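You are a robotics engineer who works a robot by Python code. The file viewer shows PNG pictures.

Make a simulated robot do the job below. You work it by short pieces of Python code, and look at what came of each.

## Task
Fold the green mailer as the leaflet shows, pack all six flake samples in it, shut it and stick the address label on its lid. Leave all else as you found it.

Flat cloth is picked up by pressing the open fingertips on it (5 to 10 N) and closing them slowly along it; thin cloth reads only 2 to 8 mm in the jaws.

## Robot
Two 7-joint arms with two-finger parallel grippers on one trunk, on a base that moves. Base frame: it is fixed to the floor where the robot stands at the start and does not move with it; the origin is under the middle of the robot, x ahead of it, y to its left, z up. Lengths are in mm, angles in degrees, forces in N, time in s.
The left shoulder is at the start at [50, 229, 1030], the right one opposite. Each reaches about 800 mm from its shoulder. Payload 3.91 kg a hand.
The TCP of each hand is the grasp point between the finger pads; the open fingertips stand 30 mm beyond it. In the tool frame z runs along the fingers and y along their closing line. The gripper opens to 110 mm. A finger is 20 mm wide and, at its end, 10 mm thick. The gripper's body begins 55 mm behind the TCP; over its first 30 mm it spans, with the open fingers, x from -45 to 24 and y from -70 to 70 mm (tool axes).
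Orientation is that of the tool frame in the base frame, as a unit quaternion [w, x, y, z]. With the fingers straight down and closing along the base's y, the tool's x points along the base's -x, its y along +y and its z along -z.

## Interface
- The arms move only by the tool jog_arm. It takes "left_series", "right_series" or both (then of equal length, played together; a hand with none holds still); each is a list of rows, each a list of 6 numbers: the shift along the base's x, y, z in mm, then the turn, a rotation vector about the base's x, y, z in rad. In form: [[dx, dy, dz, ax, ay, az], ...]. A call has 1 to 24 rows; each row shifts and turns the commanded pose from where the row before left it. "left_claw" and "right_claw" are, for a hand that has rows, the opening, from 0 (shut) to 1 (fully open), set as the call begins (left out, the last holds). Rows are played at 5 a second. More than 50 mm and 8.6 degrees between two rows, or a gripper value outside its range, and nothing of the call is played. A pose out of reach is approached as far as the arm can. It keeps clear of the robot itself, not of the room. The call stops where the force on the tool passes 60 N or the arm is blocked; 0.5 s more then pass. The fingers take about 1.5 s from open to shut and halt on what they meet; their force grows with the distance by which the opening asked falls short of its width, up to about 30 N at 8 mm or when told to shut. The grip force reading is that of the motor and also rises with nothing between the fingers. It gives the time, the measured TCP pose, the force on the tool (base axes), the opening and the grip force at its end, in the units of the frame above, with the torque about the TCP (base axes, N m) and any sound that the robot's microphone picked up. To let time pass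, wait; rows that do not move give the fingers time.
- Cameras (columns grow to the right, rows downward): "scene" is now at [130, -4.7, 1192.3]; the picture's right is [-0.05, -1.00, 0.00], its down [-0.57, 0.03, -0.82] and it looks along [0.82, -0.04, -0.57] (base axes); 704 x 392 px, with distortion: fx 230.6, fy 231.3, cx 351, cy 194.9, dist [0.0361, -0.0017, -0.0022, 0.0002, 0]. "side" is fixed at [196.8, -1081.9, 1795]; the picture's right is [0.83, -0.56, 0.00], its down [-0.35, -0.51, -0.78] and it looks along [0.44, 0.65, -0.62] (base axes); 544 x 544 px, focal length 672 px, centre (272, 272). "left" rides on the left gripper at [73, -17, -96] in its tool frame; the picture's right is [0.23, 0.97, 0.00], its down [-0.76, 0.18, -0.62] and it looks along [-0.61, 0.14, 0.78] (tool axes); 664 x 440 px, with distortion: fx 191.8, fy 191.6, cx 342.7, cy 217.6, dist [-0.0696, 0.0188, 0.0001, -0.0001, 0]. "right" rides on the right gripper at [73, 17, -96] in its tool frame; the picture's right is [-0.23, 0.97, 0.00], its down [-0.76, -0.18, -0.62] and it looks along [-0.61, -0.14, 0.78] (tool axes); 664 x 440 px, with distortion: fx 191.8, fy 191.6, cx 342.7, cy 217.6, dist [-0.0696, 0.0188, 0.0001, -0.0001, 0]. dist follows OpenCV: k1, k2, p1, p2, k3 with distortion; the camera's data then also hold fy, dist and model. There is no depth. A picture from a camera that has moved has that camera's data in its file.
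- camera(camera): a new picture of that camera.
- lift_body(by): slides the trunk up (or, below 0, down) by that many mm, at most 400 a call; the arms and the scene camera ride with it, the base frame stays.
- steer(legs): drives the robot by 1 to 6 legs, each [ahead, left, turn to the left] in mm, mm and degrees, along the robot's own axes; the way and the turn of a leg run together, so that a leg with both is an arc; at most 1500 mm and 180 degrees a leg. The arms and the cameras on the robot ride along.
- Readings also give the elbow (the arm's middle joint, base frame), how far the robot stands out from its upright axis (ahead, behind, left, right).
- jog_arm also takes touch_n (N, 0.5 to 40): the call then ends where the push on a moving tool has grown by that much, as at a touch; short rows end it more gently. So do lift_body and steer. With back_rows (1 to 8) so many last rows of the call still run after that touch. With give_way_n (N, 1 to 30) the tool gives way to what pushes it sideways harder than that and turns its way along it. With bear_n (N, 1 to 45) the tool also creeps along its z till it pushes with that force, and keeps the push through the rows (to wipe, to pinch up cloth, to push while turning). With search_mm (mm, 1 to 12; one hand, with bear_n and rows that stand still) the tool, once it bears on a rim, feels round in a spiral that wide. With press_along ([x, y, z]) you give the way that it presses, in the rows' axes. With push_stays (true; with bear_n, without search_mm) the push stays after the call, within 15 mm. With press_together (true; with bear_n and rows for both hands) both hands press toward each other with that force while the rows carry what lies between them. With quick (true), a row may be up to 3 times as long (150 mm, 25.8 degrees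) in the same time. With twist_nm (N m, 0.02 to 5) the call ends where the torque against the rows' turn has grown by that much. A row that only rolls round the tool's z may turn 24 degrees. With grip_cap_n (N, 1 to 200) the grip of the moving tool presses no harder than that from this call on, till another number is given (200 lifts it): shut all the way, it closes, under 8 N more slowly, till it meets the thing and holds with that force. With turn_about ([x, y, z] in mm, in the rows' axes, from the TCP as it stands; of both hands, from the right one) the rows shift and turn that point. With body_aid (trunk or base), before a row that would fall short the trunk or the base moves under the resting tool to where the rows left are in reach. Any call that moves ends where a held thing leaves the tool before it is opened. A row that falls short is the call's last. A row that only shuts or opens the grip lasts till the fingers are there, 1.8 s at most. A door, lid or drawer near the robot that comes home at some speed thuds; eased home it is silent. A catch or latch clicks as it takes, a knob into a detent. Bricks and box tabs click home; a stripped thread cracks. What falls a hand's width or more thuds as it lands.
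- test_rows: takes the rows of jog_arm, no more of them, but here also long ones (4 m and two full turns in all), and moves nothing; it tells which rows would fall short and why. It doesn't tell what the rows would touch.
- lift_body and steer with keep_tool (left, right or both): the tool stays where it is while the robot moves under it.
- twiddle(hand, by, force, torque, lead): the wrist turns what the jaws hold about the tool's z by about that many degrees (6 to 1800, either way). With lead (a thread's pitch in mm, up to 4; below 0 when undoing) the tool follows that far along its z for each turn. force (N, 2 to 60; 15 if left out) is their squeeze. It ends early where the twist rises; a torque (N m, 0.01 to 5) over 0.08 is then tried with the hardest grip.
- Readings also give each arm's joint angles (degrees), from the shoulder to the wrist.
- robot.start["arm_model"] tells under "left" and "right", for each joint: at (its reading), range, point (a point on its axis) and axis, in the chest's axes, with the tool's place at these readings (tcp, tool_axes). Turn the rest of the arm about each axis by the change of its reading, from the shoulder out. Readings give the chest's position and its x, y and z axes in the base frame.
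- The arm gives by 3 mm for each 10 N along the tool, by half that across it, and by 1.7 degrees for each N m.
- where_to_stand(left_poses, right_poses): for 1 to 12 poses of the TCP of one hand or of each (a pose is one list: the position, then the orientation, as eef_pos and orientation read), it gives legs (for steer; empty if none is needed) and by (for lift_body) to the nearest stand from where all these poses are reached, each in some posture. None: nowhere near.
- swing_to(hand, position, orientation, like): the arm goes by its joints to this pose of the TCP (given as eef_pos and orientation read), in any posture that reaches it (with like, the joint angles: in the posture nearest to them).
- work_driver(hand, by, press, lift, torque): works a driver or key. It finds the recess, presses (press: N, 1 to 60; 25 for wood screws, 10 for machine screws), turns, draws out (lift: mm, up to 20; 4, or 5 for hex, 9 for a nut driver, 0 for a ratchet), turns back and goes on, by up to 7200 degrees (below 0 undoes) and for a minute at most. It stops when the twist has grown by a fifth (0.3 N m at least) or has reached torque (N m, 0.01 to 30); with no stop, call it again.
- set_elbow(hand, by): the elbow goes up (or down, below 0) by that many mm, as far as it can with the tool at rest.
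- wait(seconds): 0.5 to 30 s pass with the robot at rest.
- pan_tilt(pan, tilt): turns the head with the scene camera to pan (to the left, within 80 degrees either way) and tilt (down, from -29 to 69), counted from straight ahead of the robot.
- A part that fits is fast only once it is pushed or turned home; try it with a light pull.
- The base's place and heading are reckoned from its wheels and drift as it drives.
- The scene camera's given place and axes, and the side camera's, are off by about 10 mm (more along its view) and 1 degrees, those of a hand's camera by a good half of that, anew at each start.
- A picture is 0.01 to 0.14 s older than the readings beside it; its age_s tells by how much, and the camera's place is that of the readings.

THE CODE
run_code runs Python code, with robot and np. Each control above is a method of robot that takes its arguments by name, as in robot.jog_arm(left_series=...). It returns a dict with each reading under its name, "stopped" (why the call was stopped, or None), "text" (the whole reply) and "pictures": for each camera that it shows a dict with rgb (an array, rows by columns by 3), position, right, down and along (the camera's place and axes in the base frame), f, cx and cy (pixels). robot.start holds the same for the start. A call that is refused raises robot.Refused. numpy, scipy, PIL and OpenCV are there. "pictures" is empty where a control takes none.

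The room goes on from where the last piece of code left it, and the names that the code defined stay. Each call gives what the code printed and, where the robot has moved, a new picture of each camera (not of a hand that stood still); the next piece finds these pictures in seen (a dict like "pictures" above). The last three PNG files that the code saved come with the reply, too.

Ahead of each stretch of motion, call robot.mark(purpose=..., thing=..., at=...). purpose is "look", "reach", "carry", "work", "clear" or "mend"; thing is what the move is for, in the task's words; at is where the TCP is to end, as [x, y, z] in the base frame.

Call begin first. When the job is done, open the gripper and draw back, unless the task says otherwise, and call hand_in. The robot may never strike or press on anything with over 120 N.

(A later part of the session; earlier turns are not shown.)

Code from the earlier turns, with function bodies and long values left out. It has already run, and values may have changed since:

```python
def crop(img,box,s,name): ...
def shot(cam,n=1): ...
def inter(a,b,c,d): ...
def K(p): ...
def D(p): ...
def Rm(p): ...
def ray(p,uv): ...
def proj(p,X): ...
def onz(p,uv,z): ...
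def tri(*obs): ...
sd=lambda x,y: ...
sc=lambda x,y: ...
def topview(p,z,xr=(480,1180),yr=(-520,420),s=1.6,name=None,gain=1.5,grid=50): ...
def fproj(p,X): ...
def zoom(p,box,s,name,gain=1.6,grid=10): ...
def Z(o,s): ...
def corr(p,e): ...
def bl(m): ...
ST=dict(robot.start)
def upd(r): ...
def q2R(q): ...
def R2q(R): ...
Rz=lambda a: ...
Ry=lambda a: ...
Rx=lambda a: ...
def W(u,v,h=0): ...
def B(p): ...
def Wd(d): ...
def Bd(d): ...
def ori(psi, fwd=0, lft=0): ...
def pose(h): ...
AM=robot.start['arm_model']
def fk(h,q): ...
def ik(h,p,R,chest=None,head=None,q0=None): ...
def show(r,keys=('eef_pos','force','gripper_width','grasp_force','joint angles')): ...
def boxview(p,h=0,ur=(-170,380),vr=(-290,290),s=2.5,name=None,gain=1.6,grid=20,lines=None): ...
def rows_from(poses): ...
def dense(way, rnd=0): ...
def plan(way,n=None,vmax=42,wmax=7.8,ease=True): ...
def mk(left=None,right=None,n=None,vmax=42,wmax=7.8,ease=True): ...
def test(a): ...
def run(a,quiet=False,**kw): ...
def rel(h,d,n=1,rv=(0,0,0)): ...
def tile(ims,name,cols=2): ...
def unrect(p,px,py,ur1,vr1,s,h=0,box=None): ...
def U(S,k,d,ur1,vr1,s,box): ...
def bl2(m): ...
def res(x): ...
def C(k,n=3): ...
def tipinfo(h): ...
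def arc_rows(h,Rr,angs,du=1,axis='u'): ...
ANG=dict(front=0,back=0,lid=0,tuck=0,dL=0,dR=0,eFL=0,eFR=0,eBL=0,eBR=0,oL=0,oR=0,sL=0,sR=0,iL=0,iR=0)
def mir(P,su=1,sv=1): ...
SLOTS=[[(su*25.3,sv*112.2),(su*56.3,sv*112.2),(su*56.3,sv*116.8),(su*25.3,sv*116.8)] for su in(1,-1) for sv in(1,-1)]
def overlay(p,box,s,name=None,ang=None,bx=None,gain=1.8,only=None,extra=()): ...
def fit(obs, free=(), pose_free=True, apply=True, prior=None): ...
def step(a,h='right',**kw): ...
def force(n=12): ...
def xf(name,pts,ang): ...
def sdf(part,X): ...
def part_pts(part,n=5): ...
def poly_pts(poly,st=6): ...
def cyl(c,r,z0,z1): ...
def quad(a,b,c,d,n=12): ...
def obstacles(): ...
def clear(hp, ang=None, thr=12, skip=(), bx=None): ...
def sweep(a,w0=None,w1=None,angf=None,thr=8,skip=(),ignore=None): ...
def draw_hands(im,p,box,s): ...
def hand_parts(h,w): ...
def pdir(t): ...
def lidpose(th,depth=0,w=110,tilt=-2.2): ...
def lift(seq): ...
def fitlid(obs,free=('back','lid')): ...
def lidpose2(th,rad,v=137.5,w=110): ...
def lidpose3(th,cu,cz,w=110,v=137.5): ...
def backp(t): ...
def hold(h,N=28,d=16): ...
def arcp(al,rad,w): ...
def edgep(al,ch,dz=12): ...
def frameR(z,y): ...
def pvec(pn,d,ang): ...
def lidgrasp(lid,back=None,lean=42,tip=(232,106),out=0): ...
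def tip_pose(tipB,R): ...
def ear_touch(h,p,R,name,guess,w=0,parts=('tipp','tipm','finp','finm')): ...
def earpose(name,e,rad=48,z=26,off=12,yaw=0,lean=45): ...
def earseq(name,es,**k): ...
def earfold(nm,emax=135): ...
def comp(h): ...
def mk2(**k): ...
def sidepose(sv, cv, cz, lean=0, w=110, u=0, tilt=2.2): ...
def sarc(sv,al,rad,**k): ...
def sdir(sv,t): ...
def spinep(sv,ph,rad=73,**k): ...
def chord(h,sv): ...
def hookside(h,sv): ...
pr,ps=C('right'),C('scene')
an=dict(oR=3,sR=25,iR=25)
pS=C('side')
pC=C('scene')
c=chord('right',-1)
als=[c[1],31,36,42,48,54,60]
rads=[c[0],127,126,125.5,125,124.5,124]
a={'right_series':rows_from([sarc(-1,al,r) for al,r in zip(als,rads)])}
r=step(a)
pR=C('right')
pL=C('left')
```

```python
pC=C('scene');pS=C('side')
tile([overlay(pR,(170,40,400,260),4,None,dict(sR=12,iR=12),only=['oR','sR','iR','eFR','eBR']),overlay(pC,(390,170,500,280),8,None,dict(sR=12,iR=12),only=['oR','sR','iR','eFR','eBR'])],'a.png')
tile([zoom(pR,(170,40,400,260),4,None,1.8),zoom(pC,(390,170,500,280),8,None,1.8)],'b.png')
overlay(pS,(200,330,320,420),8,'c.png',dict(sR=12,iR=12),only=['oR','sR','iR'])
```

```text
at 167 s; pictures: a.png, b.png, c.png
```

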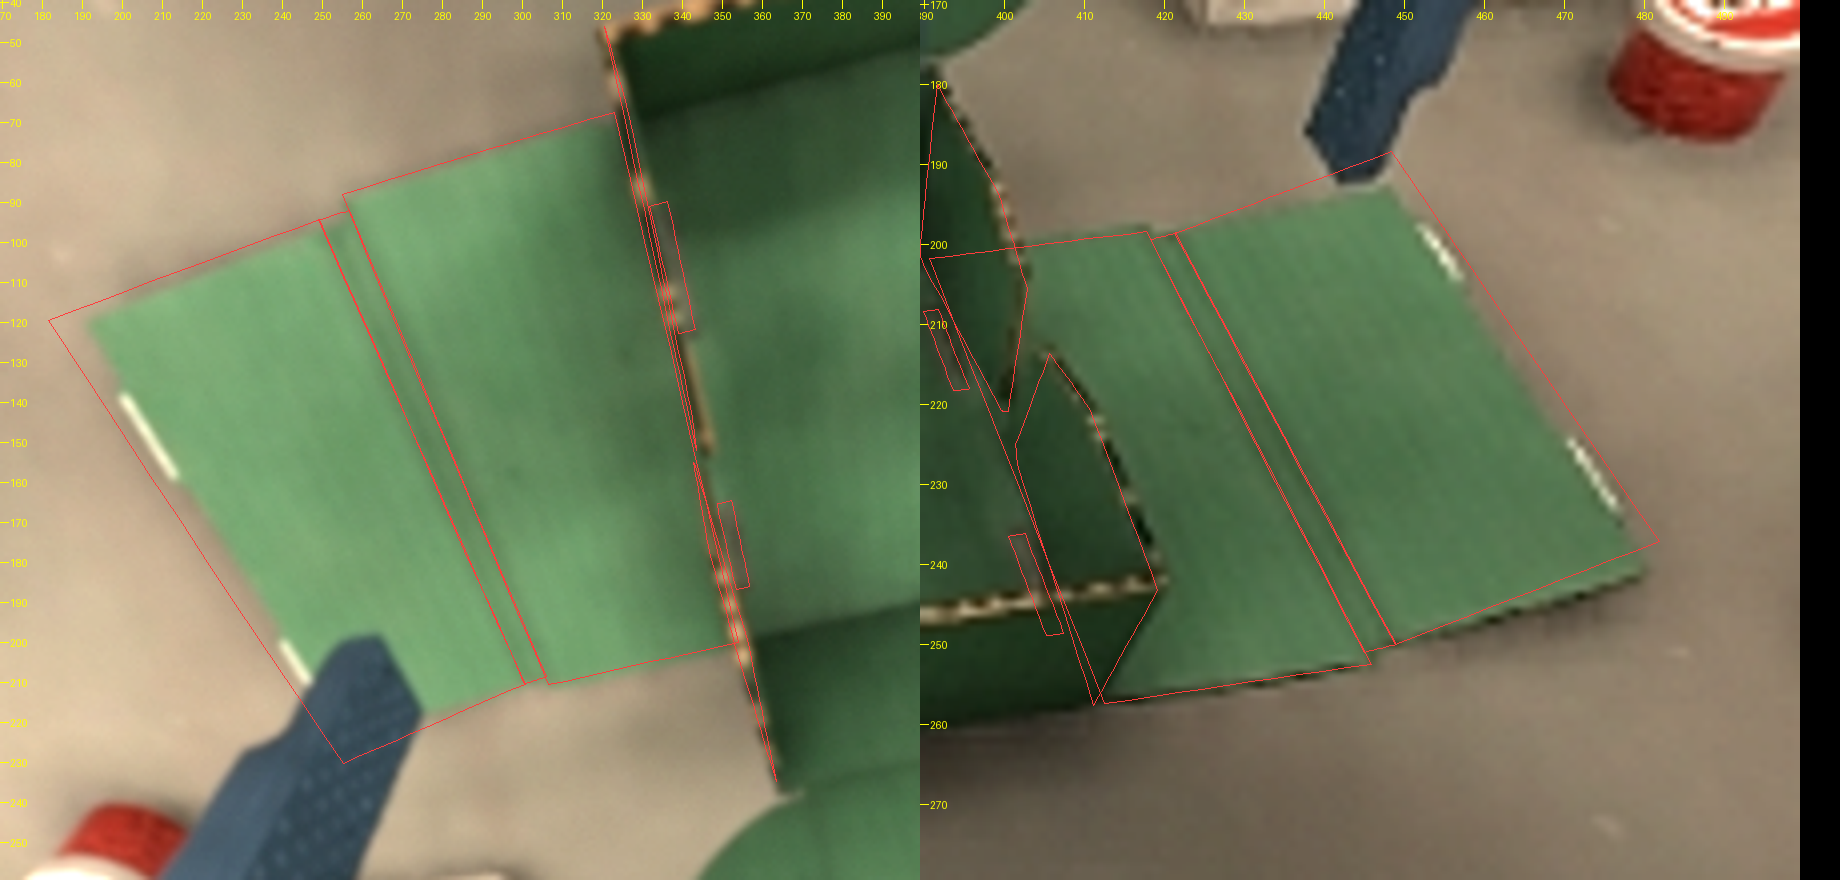

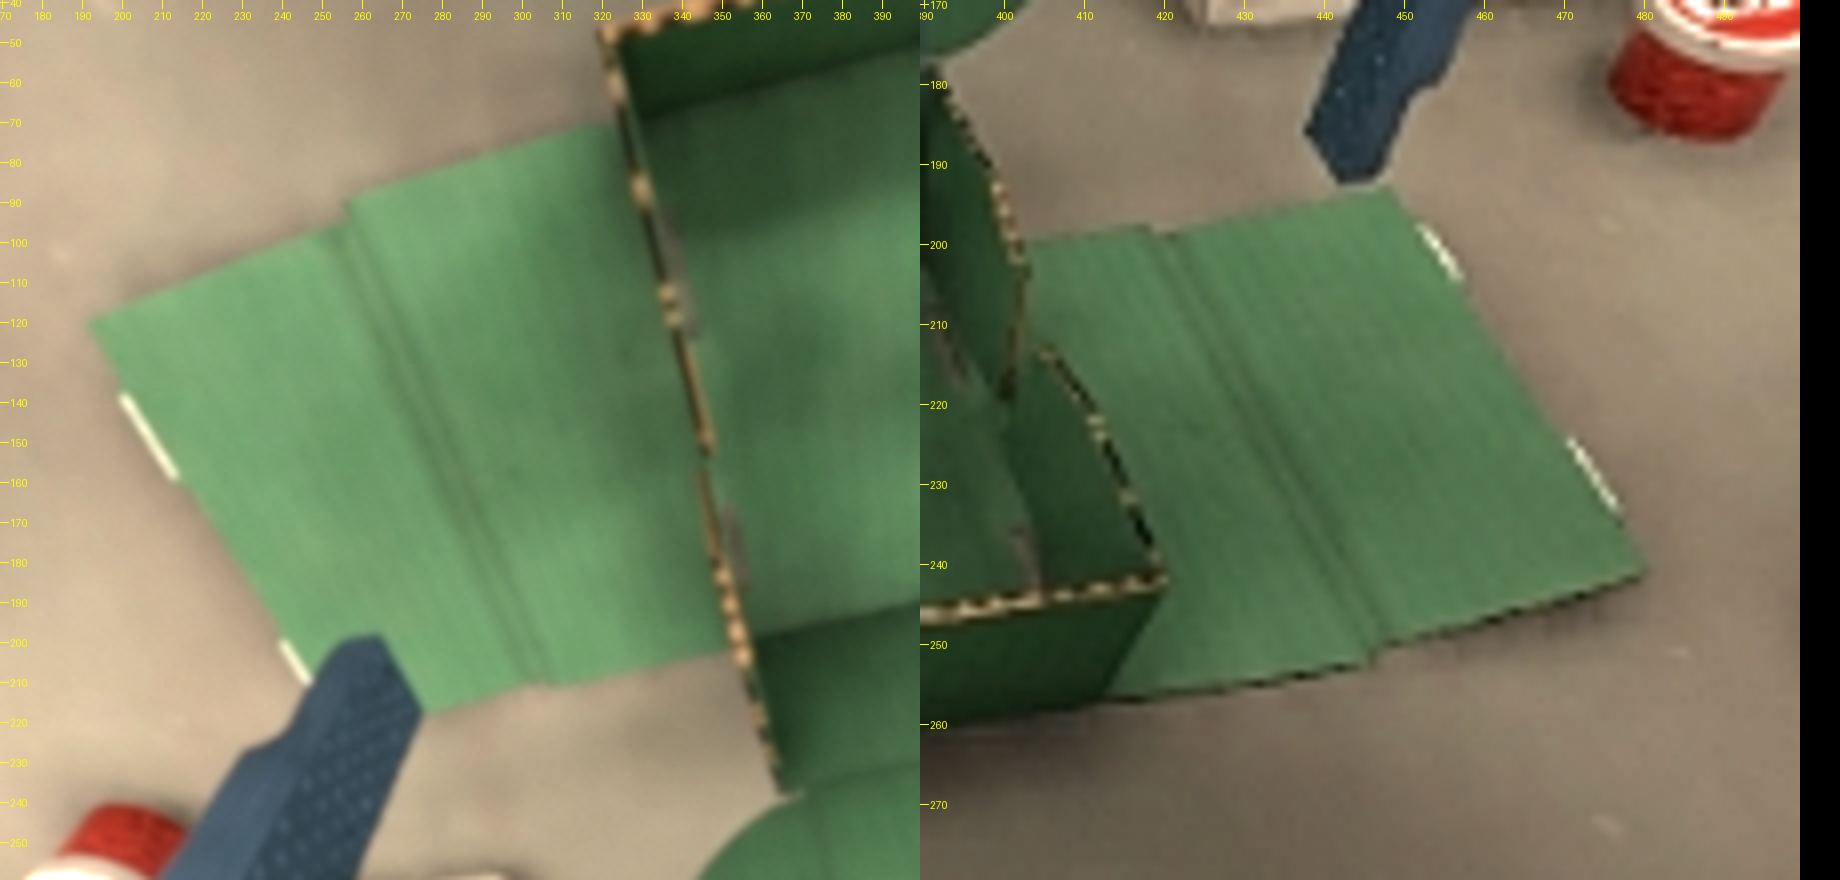

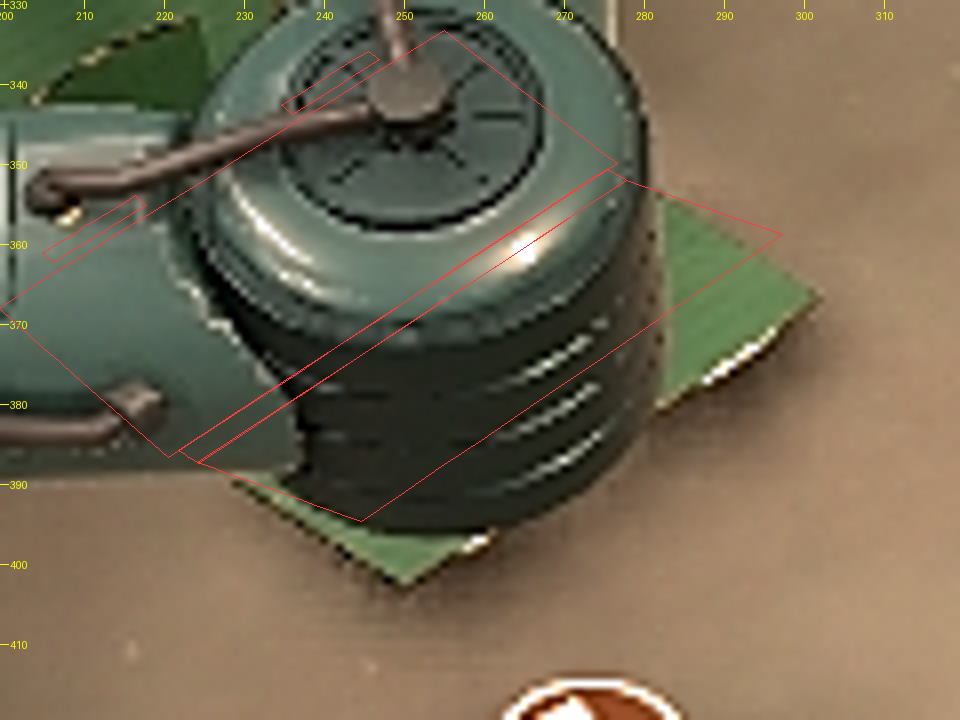

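```python
obs=[(pR,'iR',(-71,-264),(191,119)),(pC,'iR',(-71,-264),(480,241)),(pC,'iR',(71,-264),(448,192.6)),(pR,'oR',(-77,-189.5),(256,89)),(pR,'oR',(77,-189.5),(307,211)),(pC,'oR',(-77,-189.5),(446,252.5)),(pC,'oR',(77,-189.5),(418,197.5))]
fit(obs,('oR','iR'),pose_free=False)
print(xf('iR',[(0,-264)],ANG))
print(hand_parts('right',70))
print(ST['right_joint angles'],AM['right']['range'])
```

```text
shift [0. 0.] dyaw 0.00 {'oR': -0.2, 'iR': 9.1} res [-2.6 -1.6  0.8  1.2  0.3  1.1 -0.9 -0.8 -0.3 -0.4 -0.1  0.1 -0.2  1. ]
[[   0. -263.   10.]]
{'tipp': ('b', array([ 0., 40., 18.]), array([10.,  5., 12.]), array([[1., 0., 0.],
       [0., 1., 0.],
       [0., 0., 1.]])), 'finp': ('b', array([  0.,  43., -28.]), array([11.,  8., 34.]), array([[1., 0., 0.],
       [0., 1., 0.],
       [0., 0., 1.]])), 'tipm': ('b', array([  0., -40.,  18.]), array([10.,  5., 12.]), array([[1., 0., 0.],
       [0., 1., 0.],
       [0., 0., 1.]])), 'finm': ('b', array([  0., -43., -28.]), array([11.,  8., 34.]), array([[1., 0., 0.],
       [0., 1., 0.],
       [0., 0., 1.]])), 'body': ('b', array([  0. ,   0. , -78.5]), array([24. , 63. , 23.5]), array([[1., 0., 0.],
       [0., 1., 0.],
       [0., 0., 1.]])), 'rear': ('b', array([-34.5,   0. , -81. ]), array([10.5, 38. , 21. ]), array([[1., 0., 0.],
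       [0., 1., 0.],
       [0., 0., 1.]])), 'cam': ('b', array([  80.,   18., -108.]), array([15., 15., 15.]), array([[-0.2, -0.8, -0.6],
       [ 1. , -0.2, -0.1],
       [ 0. , -0.6,  0.8]])), 'stalk': ('c', array([  80.,   18., -115.]), array([  25.,    5., -125.]), 10), 'wrist': ('c', array([   0.,    0., -120.]), array([   0.,    0., -190.]), 41)}
[94.7, 35.8, -84.1, 104.5, -83.0, 95.4, -119.4] [[-66.0, 170.0], [-23.0, 147.0], [-147.0, 147.0], [2.0, 144.0], [-164.0, 164.0], [-115.0, 115.0], [-172.0, 172.0]]
at 167 s; pictures: none, as the robot has not moved
```

```python
ANG.update(sR=4.5,iR=4.5,oR=0)
def sp(sv,a,z,lean,w=70,u=0): return sidepose(sv,a,z,lean,w,u,tilt=0)
robot.mark(purpose='mend',thing='right side wall of the mailer',at=list(map(float,sp(-1,270,2,20)[0])))
a=mk(right=[sp(-1,255,60,15),sp(-1,270,8,20)]);test(a);sweep(a,w1={'right':70})
for q in [(235,27,55),(200,80,55),(101,107,45),(240,81,50),(240,46,50),(123,40,50),(123,14,25),(123,14,3)]:
    p,R=sp(-1,*q);s=ik('right',p,R);print(q,s[0].round(),round(s[1],1),[c for c in clear({'right':(p,R,70),'left':(*pose('left'),40)},dict(oR=60),12) if c[1]=='r' and c[3] not in('oR','sR','iR') or c[3].startswith('R.')][:4])
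```

```text
6 rows: every row is in reach
clearance: [(0.3, 'l', 'tipm', 'base', 'row0'), (0.4, 'l', 'tipp', 'base', 'row0'), (7.1, 'r', 'tipm', 'iR', 'row6')]
(235, 27, 55) [  60.   62.  -63.   91.  -50.   76. -170.] 0.0 []
(200, 80, 55) [  69.   61.  -67.   96.  -48.   74. -161.] 0.0 []
(101, 107, 45) [  78.   48.  -69.  105.  -64.   71. -135.] 0.0 []
(240, 81, 50) [  73.   63.  -69.   94.  -50.   79. -162.] 0.0 []
(240, 46, 50) [  69.   63.  -71.   93.  -51.   76. -166.] 0.0 []
(123, 40, 50) [  67.   53.  -70.  103.  -61.   65. -149.] 0.0 [(1.4, 'r', 'tipm', 'eBR'), (3.8, 'r', 'tipm', 'eFR')]
(123, 14, 25) [  79.   44.  -82.  106.  -82.   73. -129.] 0.0 [(1.6, 'r', 'tipm', 'eBR'), (3.8, 'r', 'tipm', 'eFR'), (11.5, 'r', 'finm', 'eBR')]
(123, 14, 3) [  86.   31.  -90.  104.  -92.   87. -115.] 0.0 [(1.3, 'r', 'tipm', 'eBR'), (2.5, 'r', 'finm', 'eBR'), (3.8, 'r', 'tipm', 'eFR'), (5.1, 'r', 'finm', 'eFR')]
at 167 s; pictures: scene, side
```

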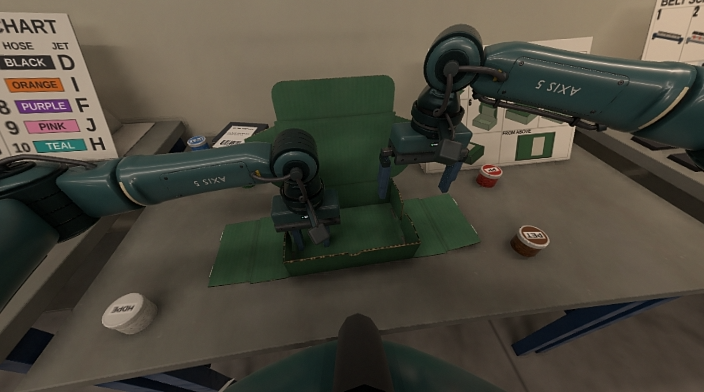

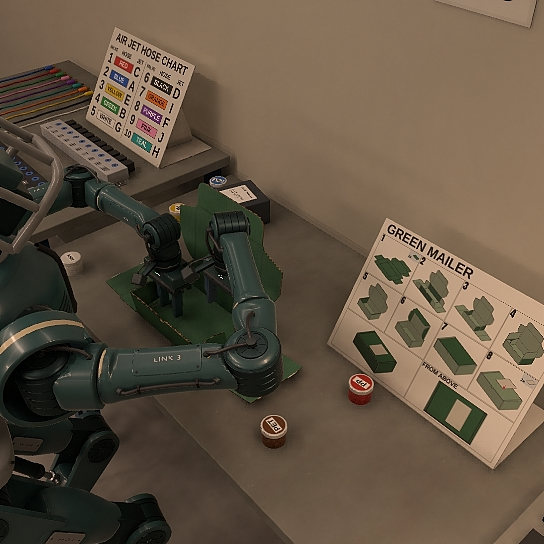

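```python
full=mk(right=[sp(-1,255,60,15),sp(-1,270,8,20),sp(-1,260,2,20),sp(-1,243,21,50),sp(-1,235,27,52),sp(-1,200,80,52),sp(-1,101,107,45)]);test(full)
r=step(a,right_claw=70/110)
r=step(rel('right',(0,0,-12),4),touch_n=3)
pR=C('right');overlay(pR,(150,60,450,300),4,'a.png',only=['oR','sR','iR'])
```

```text
14 rows: every row is in reach
t 168.4 None tip [array([   1.5, -269.2,    8.4]), array([   1.3, -203.2,   32.5])] F [0.4 0.5 0.1] T [0.01, 0.01, -0.02]
t 169.8 stopped in row 4 (right hand): the force on the tool changed by as much as was asked; the commanded pose now lies on the row's line, as far along as the tool got tip [array([   1.4, -270. ,    0.1]), array([   1.3, -203.9,   24. ])] F [-0.6 -0.   0.3] T [-0.07, 0.02, -0.01]
at 170 s; pictures: scene, right, side, a.png
```

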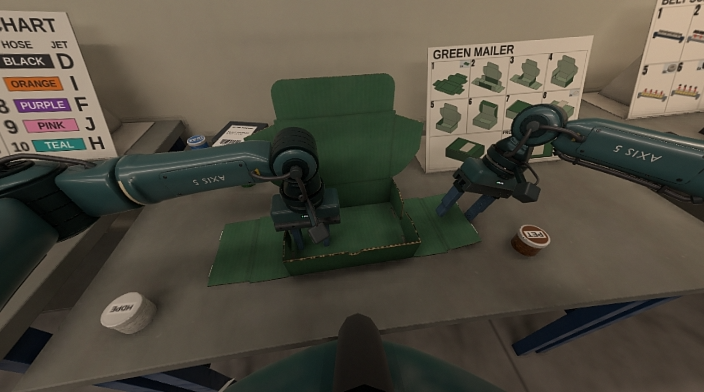

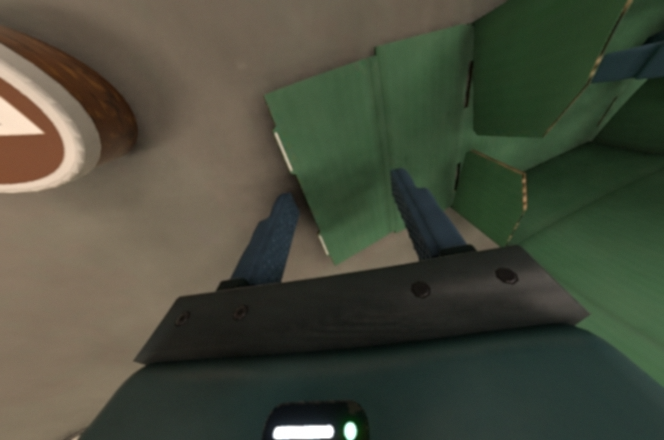

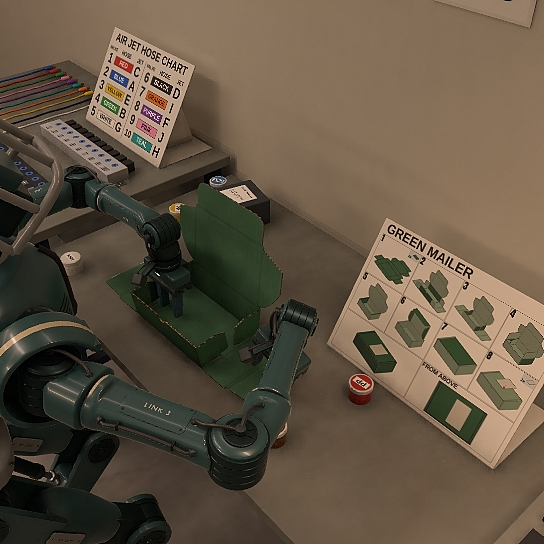

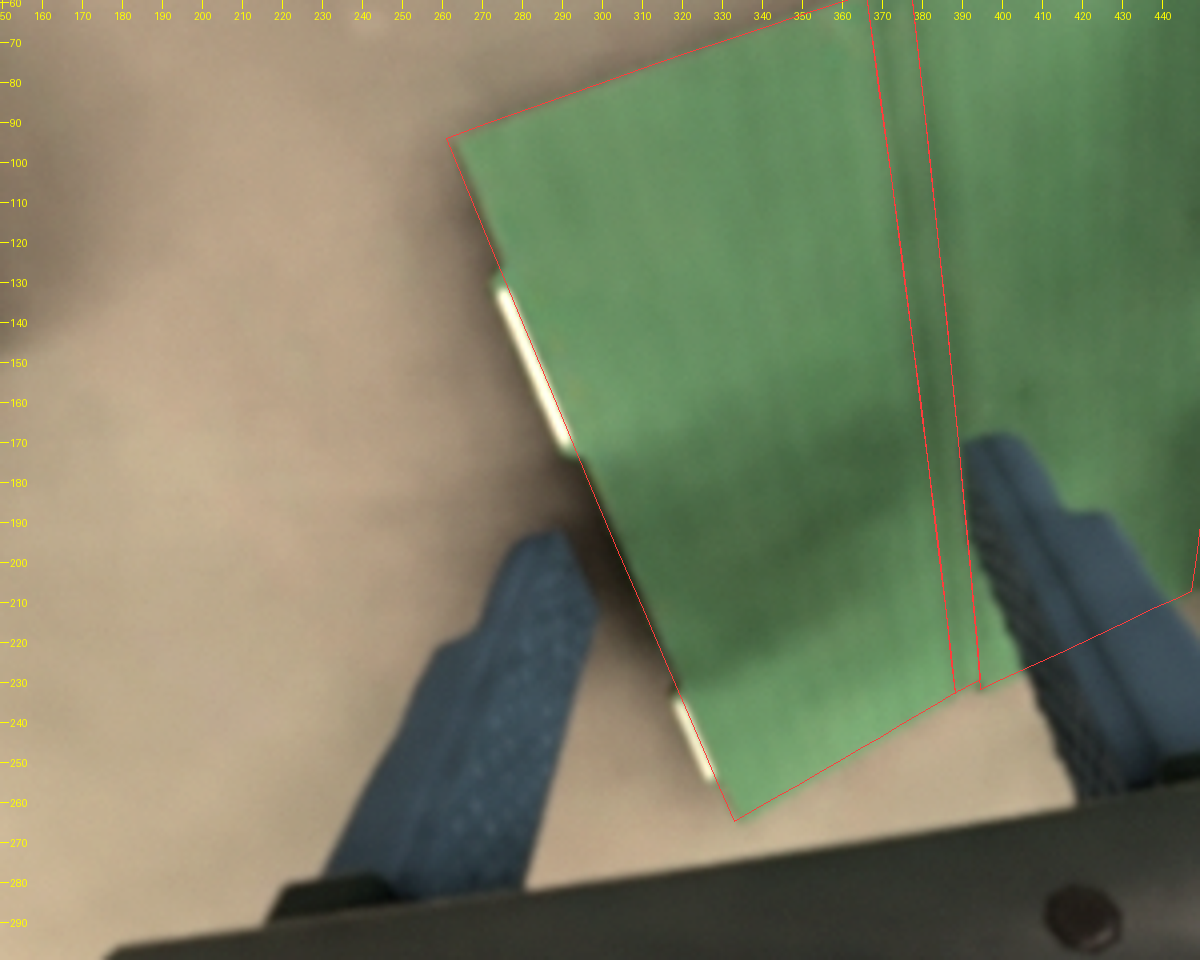

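```python
robot.mark(purpose='work',thing='right side wall of the mailer',at=list(map(float,sp(-1,235,27,52)[0])))
way=[(270,0.1,20),(265,1.6,25),(260,2.4,30),(258.5,6,37),(256,11,44),(251,17,49),(243,22,52),(235,27,52)]
a={'right_series':rows_from([sp(-1,*q) for q in way])}
r=step(a,touch_n=12);print(Bd(r['left_force']))
pR=C('right');pC=C('scene')
tile([overlay(pR,(150,60,450,300),3,None,dict(oR=8,sR=10,iR=10),only=['oR','sR','iR']),overlay(pC,(390,160,510,280),6,None,dict(oR=8,sR=10,iR=10),only=['oR','sR','iR'])],'a.png')
```

```text
t 172.1 None tip [array([   0.3, -236.7,   26.6]), array([   0.3, -193.1,   81.9])] F [ 0.4 -1.1 -0.8] T [-0.03, -0.02, 0.01]
[-1.5  4.3 25.6]
at 172 s; pictures: scene, right, side, a.png
```

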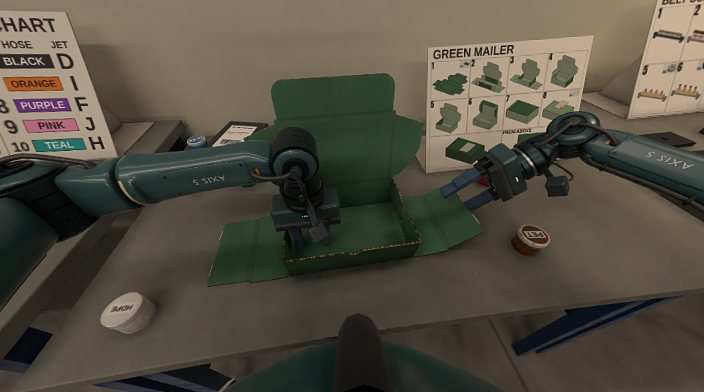

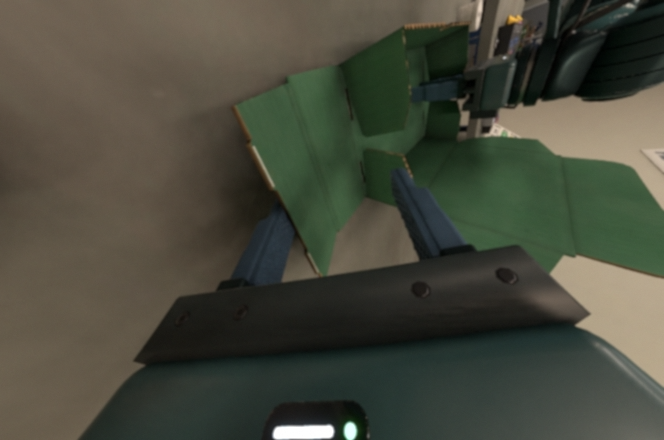

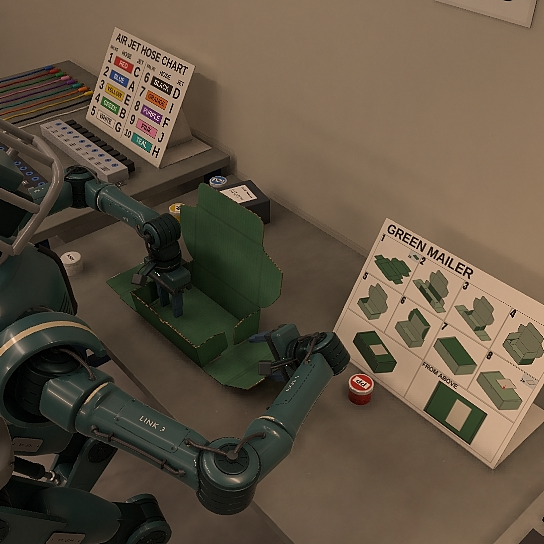

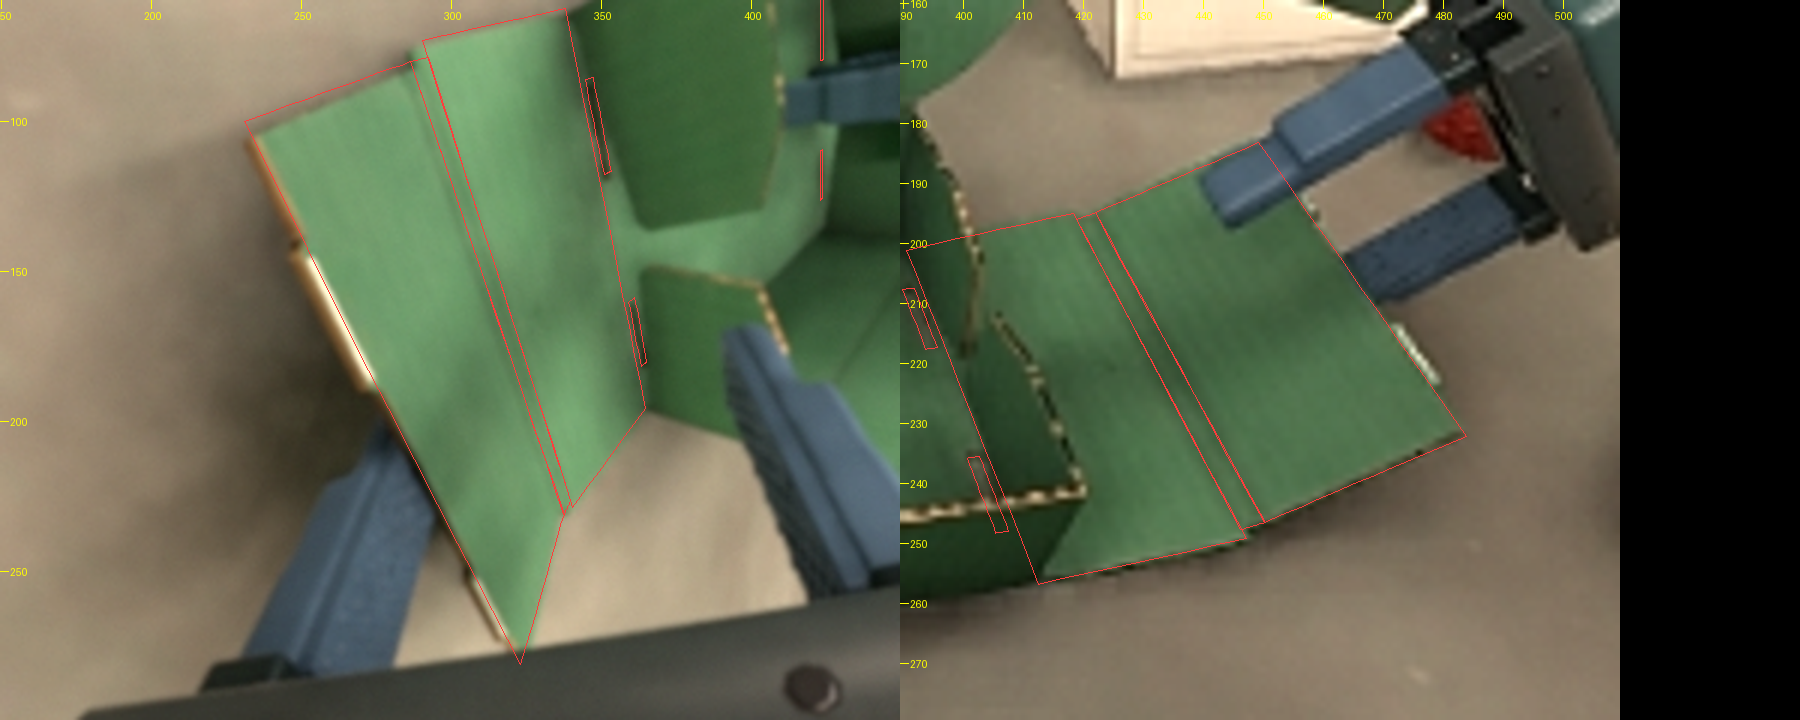

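```python
def pol(al,r): return 120+r*np.cos(np.radians(al)),-1.2+r*np.sin(np.radians(al))
def raisepath(sv,al0,r0,end=105):
    als=np.linspace(al0,end,13);rs=np.interp(als,[al0,35,end],[r0,113,108]);ls=np.interp(als,[al0,60,end],[52,52,45])
    return [sp(sv,*pol(al,r),l) for al,r,l in zip(als,rs,ls)]
c=chord('right',-1);P=raisepath(-1,c[1],c[0]);a={'right_series':rows_from(P)};test(a)
sweep(a,skip=('oR','sR','iR'),thr=20)
robot.mark(purpose='work',thing='right side wall of the mailer',at=list(map(float,P[-1][0])))
r=step(a);print(Bd(r['left_force']))
pR=C('right');pC=C('scene')
an=dict(oR=90,sR=17,iR=17)
tile([overlay(pR,(150,20,560,320),2.4,None,an,only=['oR','sR','iR','eFR','eBR']),overlay(pC,(350,140,470,270),6,None,an,only=['oR','sR','iR'])],'a.png')
```

```text
chord 119.9 ang 13.4  about spine r 54.3
12 rows: every row is in reach
clearance: [(0.4, 'l', 'tipm', 'base', 'row0'), (0.4, 'l', 'tipp', 'base', 'row0'), (10.0, 'l', 'finp', 'eFL', 'row0'), (13.5, 'l', 'finp', 'eBL', 'row0'), (15.5, 'l', 'body', 'eFL', 'row0'), (16.0, 'l', 'tipp', 'eFL', 'row0'), (17.1, 'l', 'tipp', 'oL', 'row0'), (17.6, 'l', 'tipp', 'eBL', 'row0')]
t 174.9 None tip [array([  0.2, -92.4, 105. ]), array([  0.5, -42.6, 154.3])] F [-0.7 -1.2 -0.1] T [-0.11, 0.01, 0.0]
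[-3.2  4.2 25.2]
at 175 s; pictures: scene, right, side, a.png
```

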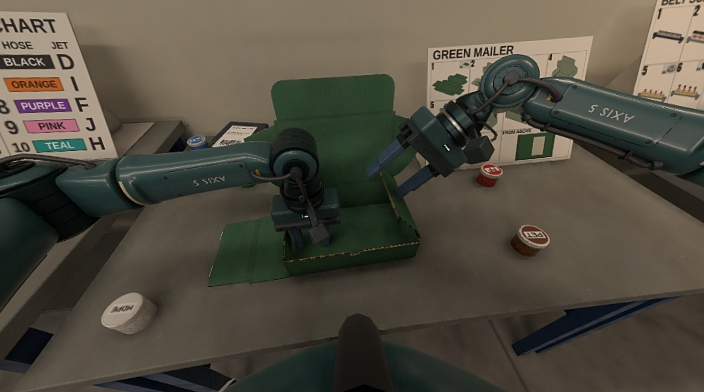

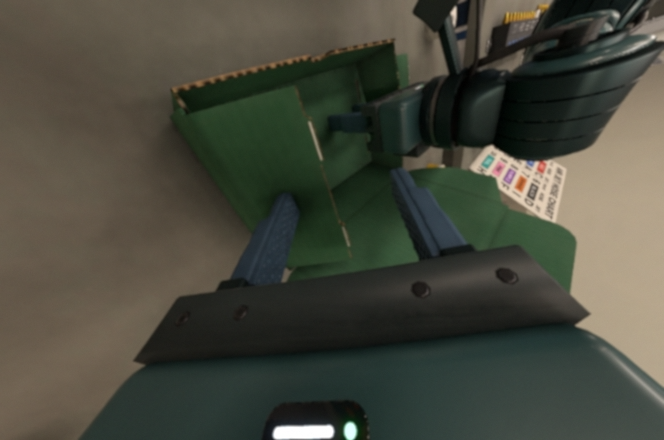

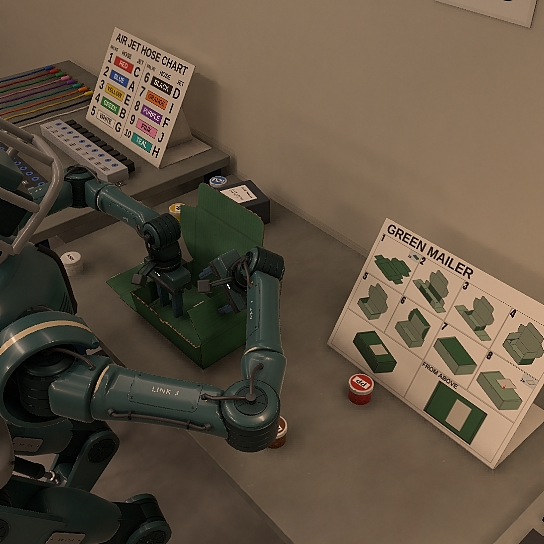

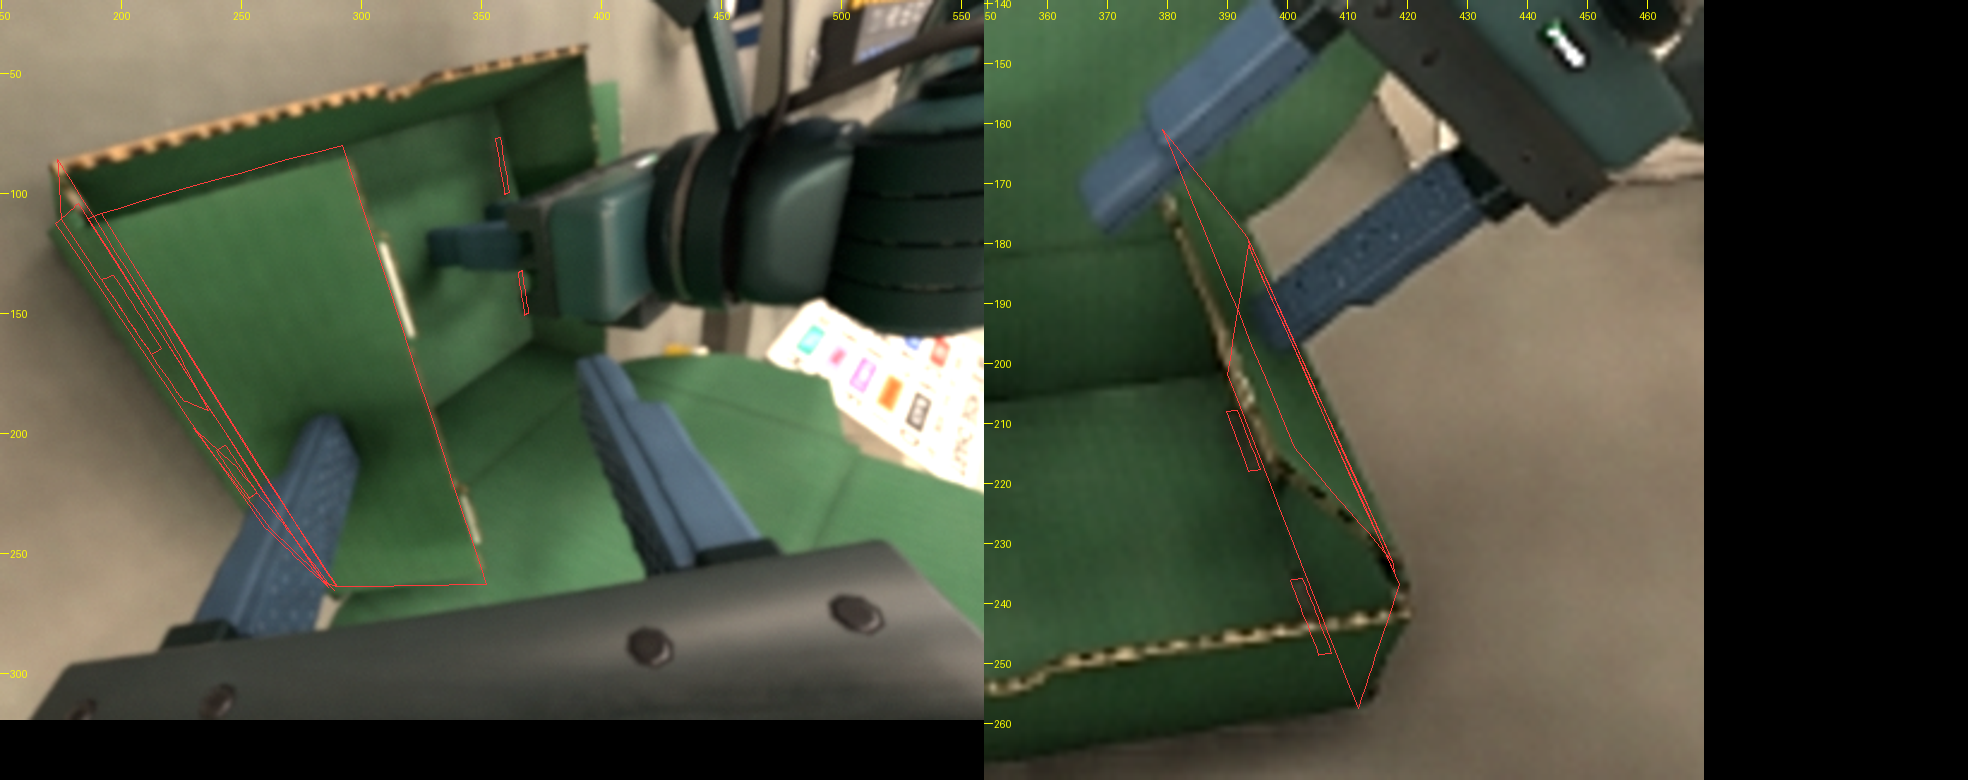

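```python
an=dict(oR=88,sR=21,iR=21)
tile([overlay(pR,(160,60,380,290),4.2,None,an,only=['oR','sR','iR'],gain=2.2),overlay(pC,(365,155,435,270),8.4,None,an,only=['oR','sR','iR'],gain=2.4)],'a.png')
tile([zoom(pR,(160,60,380,290),4.2,None,2.2),zoom(pC,(365,155,435,270),8.4,None,2.4)],'b.png')
print(SLOTS)
```

```text
[[(25.3, 112.2), (56.3, 112.2), (56.3, 116.8), (25.3, 116.8)], [(25.3, -112.2), (56.3, -112.2), (56.3, -116.8), (25.3, -116.8)], [(-25.3, 112.2), (-56.3, 112.2), (-56.3, 116.8), (-25.3, 116.8)], [(-25.3, -112.2), (-56.3, -112.2), (-56.3, -116.8), (-25.3, -116.8)]]
at 175 s; pictures: a.png, b.png
```

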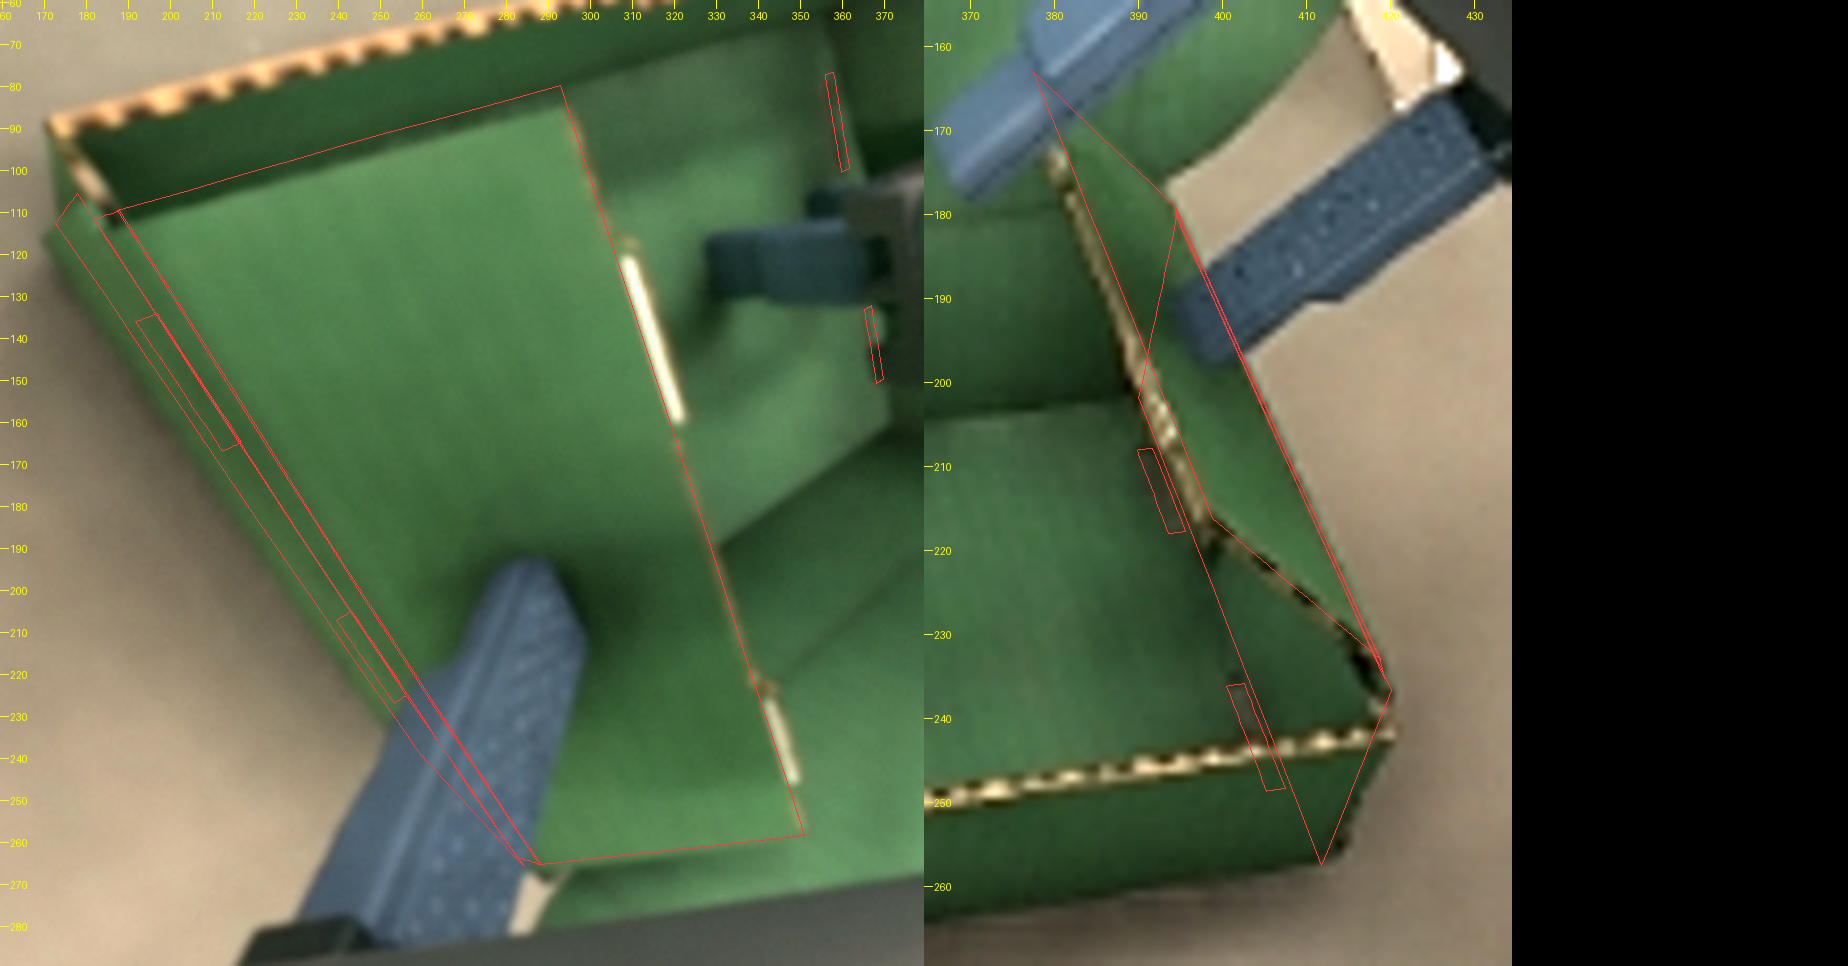

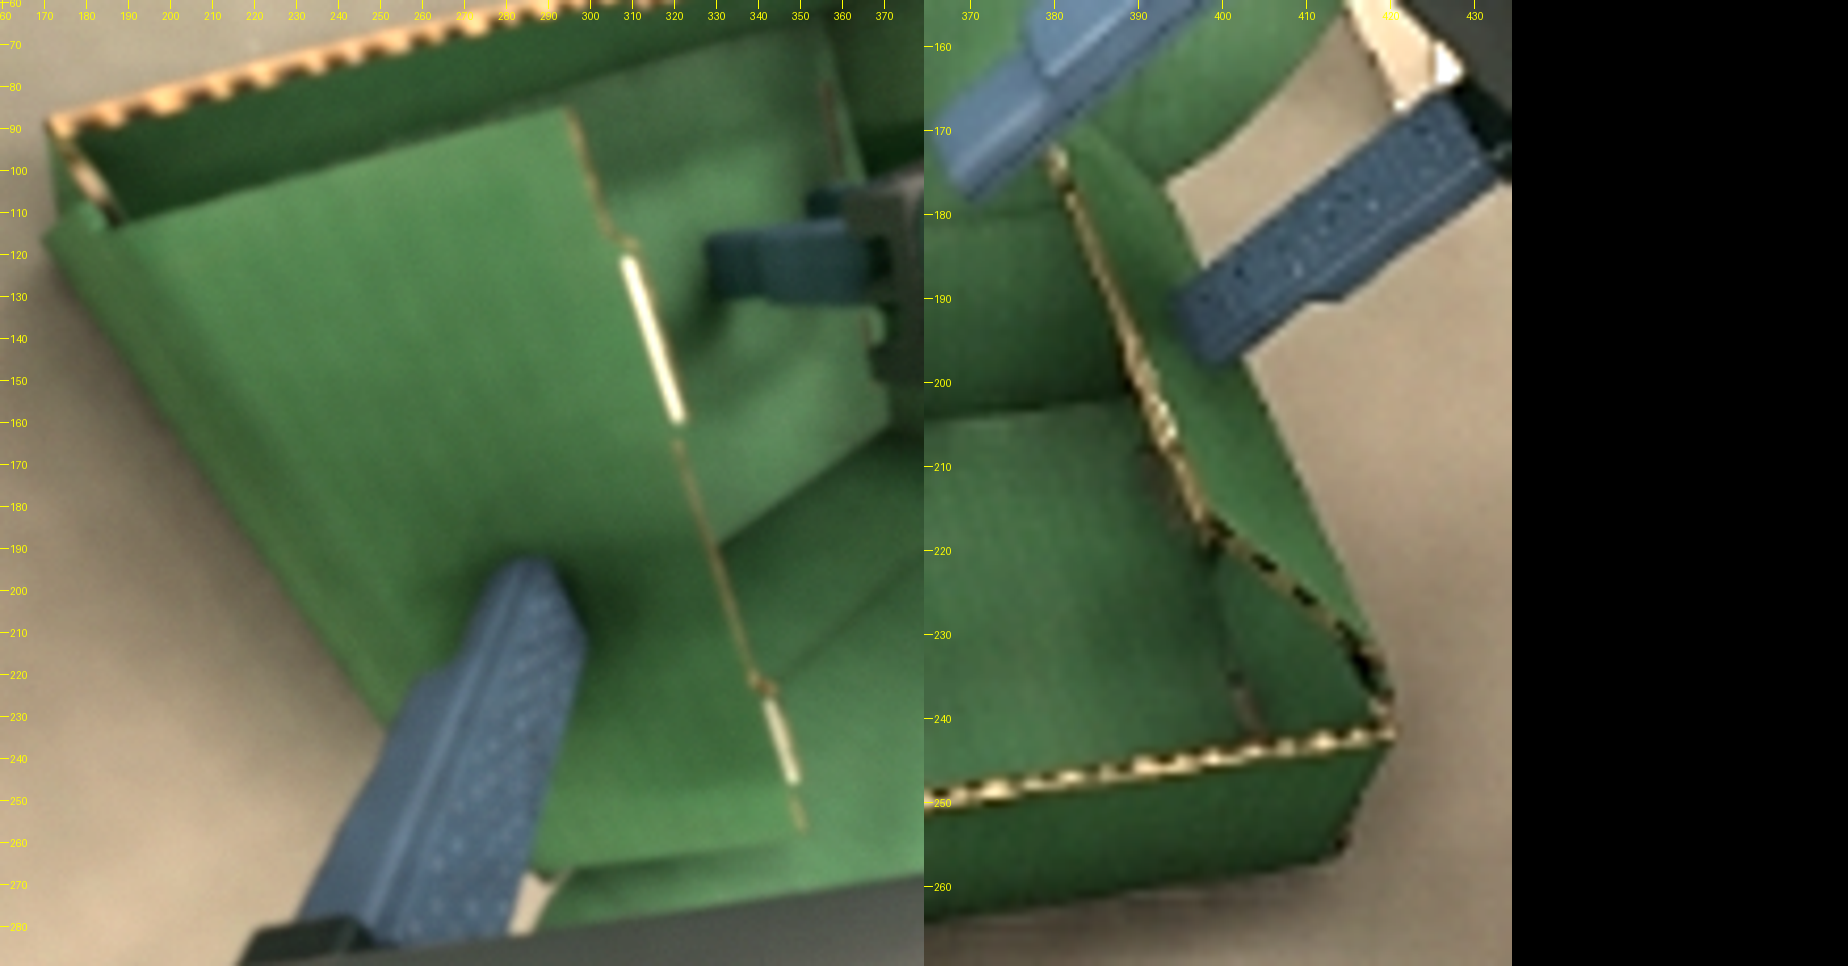

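```python
def wall2(po,b):
    d=lambda t:np.array([np.cos(np.radians(t)),np.sin(np.radians(t))])
    H0=np.array([120,-1.2]);H1=H0+69.5*d(po);H2=H1+8*d(po+b/2);Eg=H2+66.5*d(po+b)
    return H0,H1,H2,Eg
def fing2(a,z,lam,w):
    l=np.radians(lam);ax=np.array([np.sin(l),np.cos(l)]);cl=np.array([-np.cos(l),np.sin(l)]);O=np.array([a,z]);I=O+w*cl
    return [[P,P+s*10*cl,P+s*10*cl+24*ax,P+s*16*cl+24*ax,P+s*16*cl+85*ax,P+85*ax] for P,s in((O,-1),(I,1))]
from matplotlib.path import Path as _P
```

```text
Traceback (most recent call last):
  File "code75", line 8, in <module>
    from matplotlib.path import Path as _P
ModuleNotFoundError: No module named 'matplotlib'
at 175 s; pictures: none, as the robot has not moved
```

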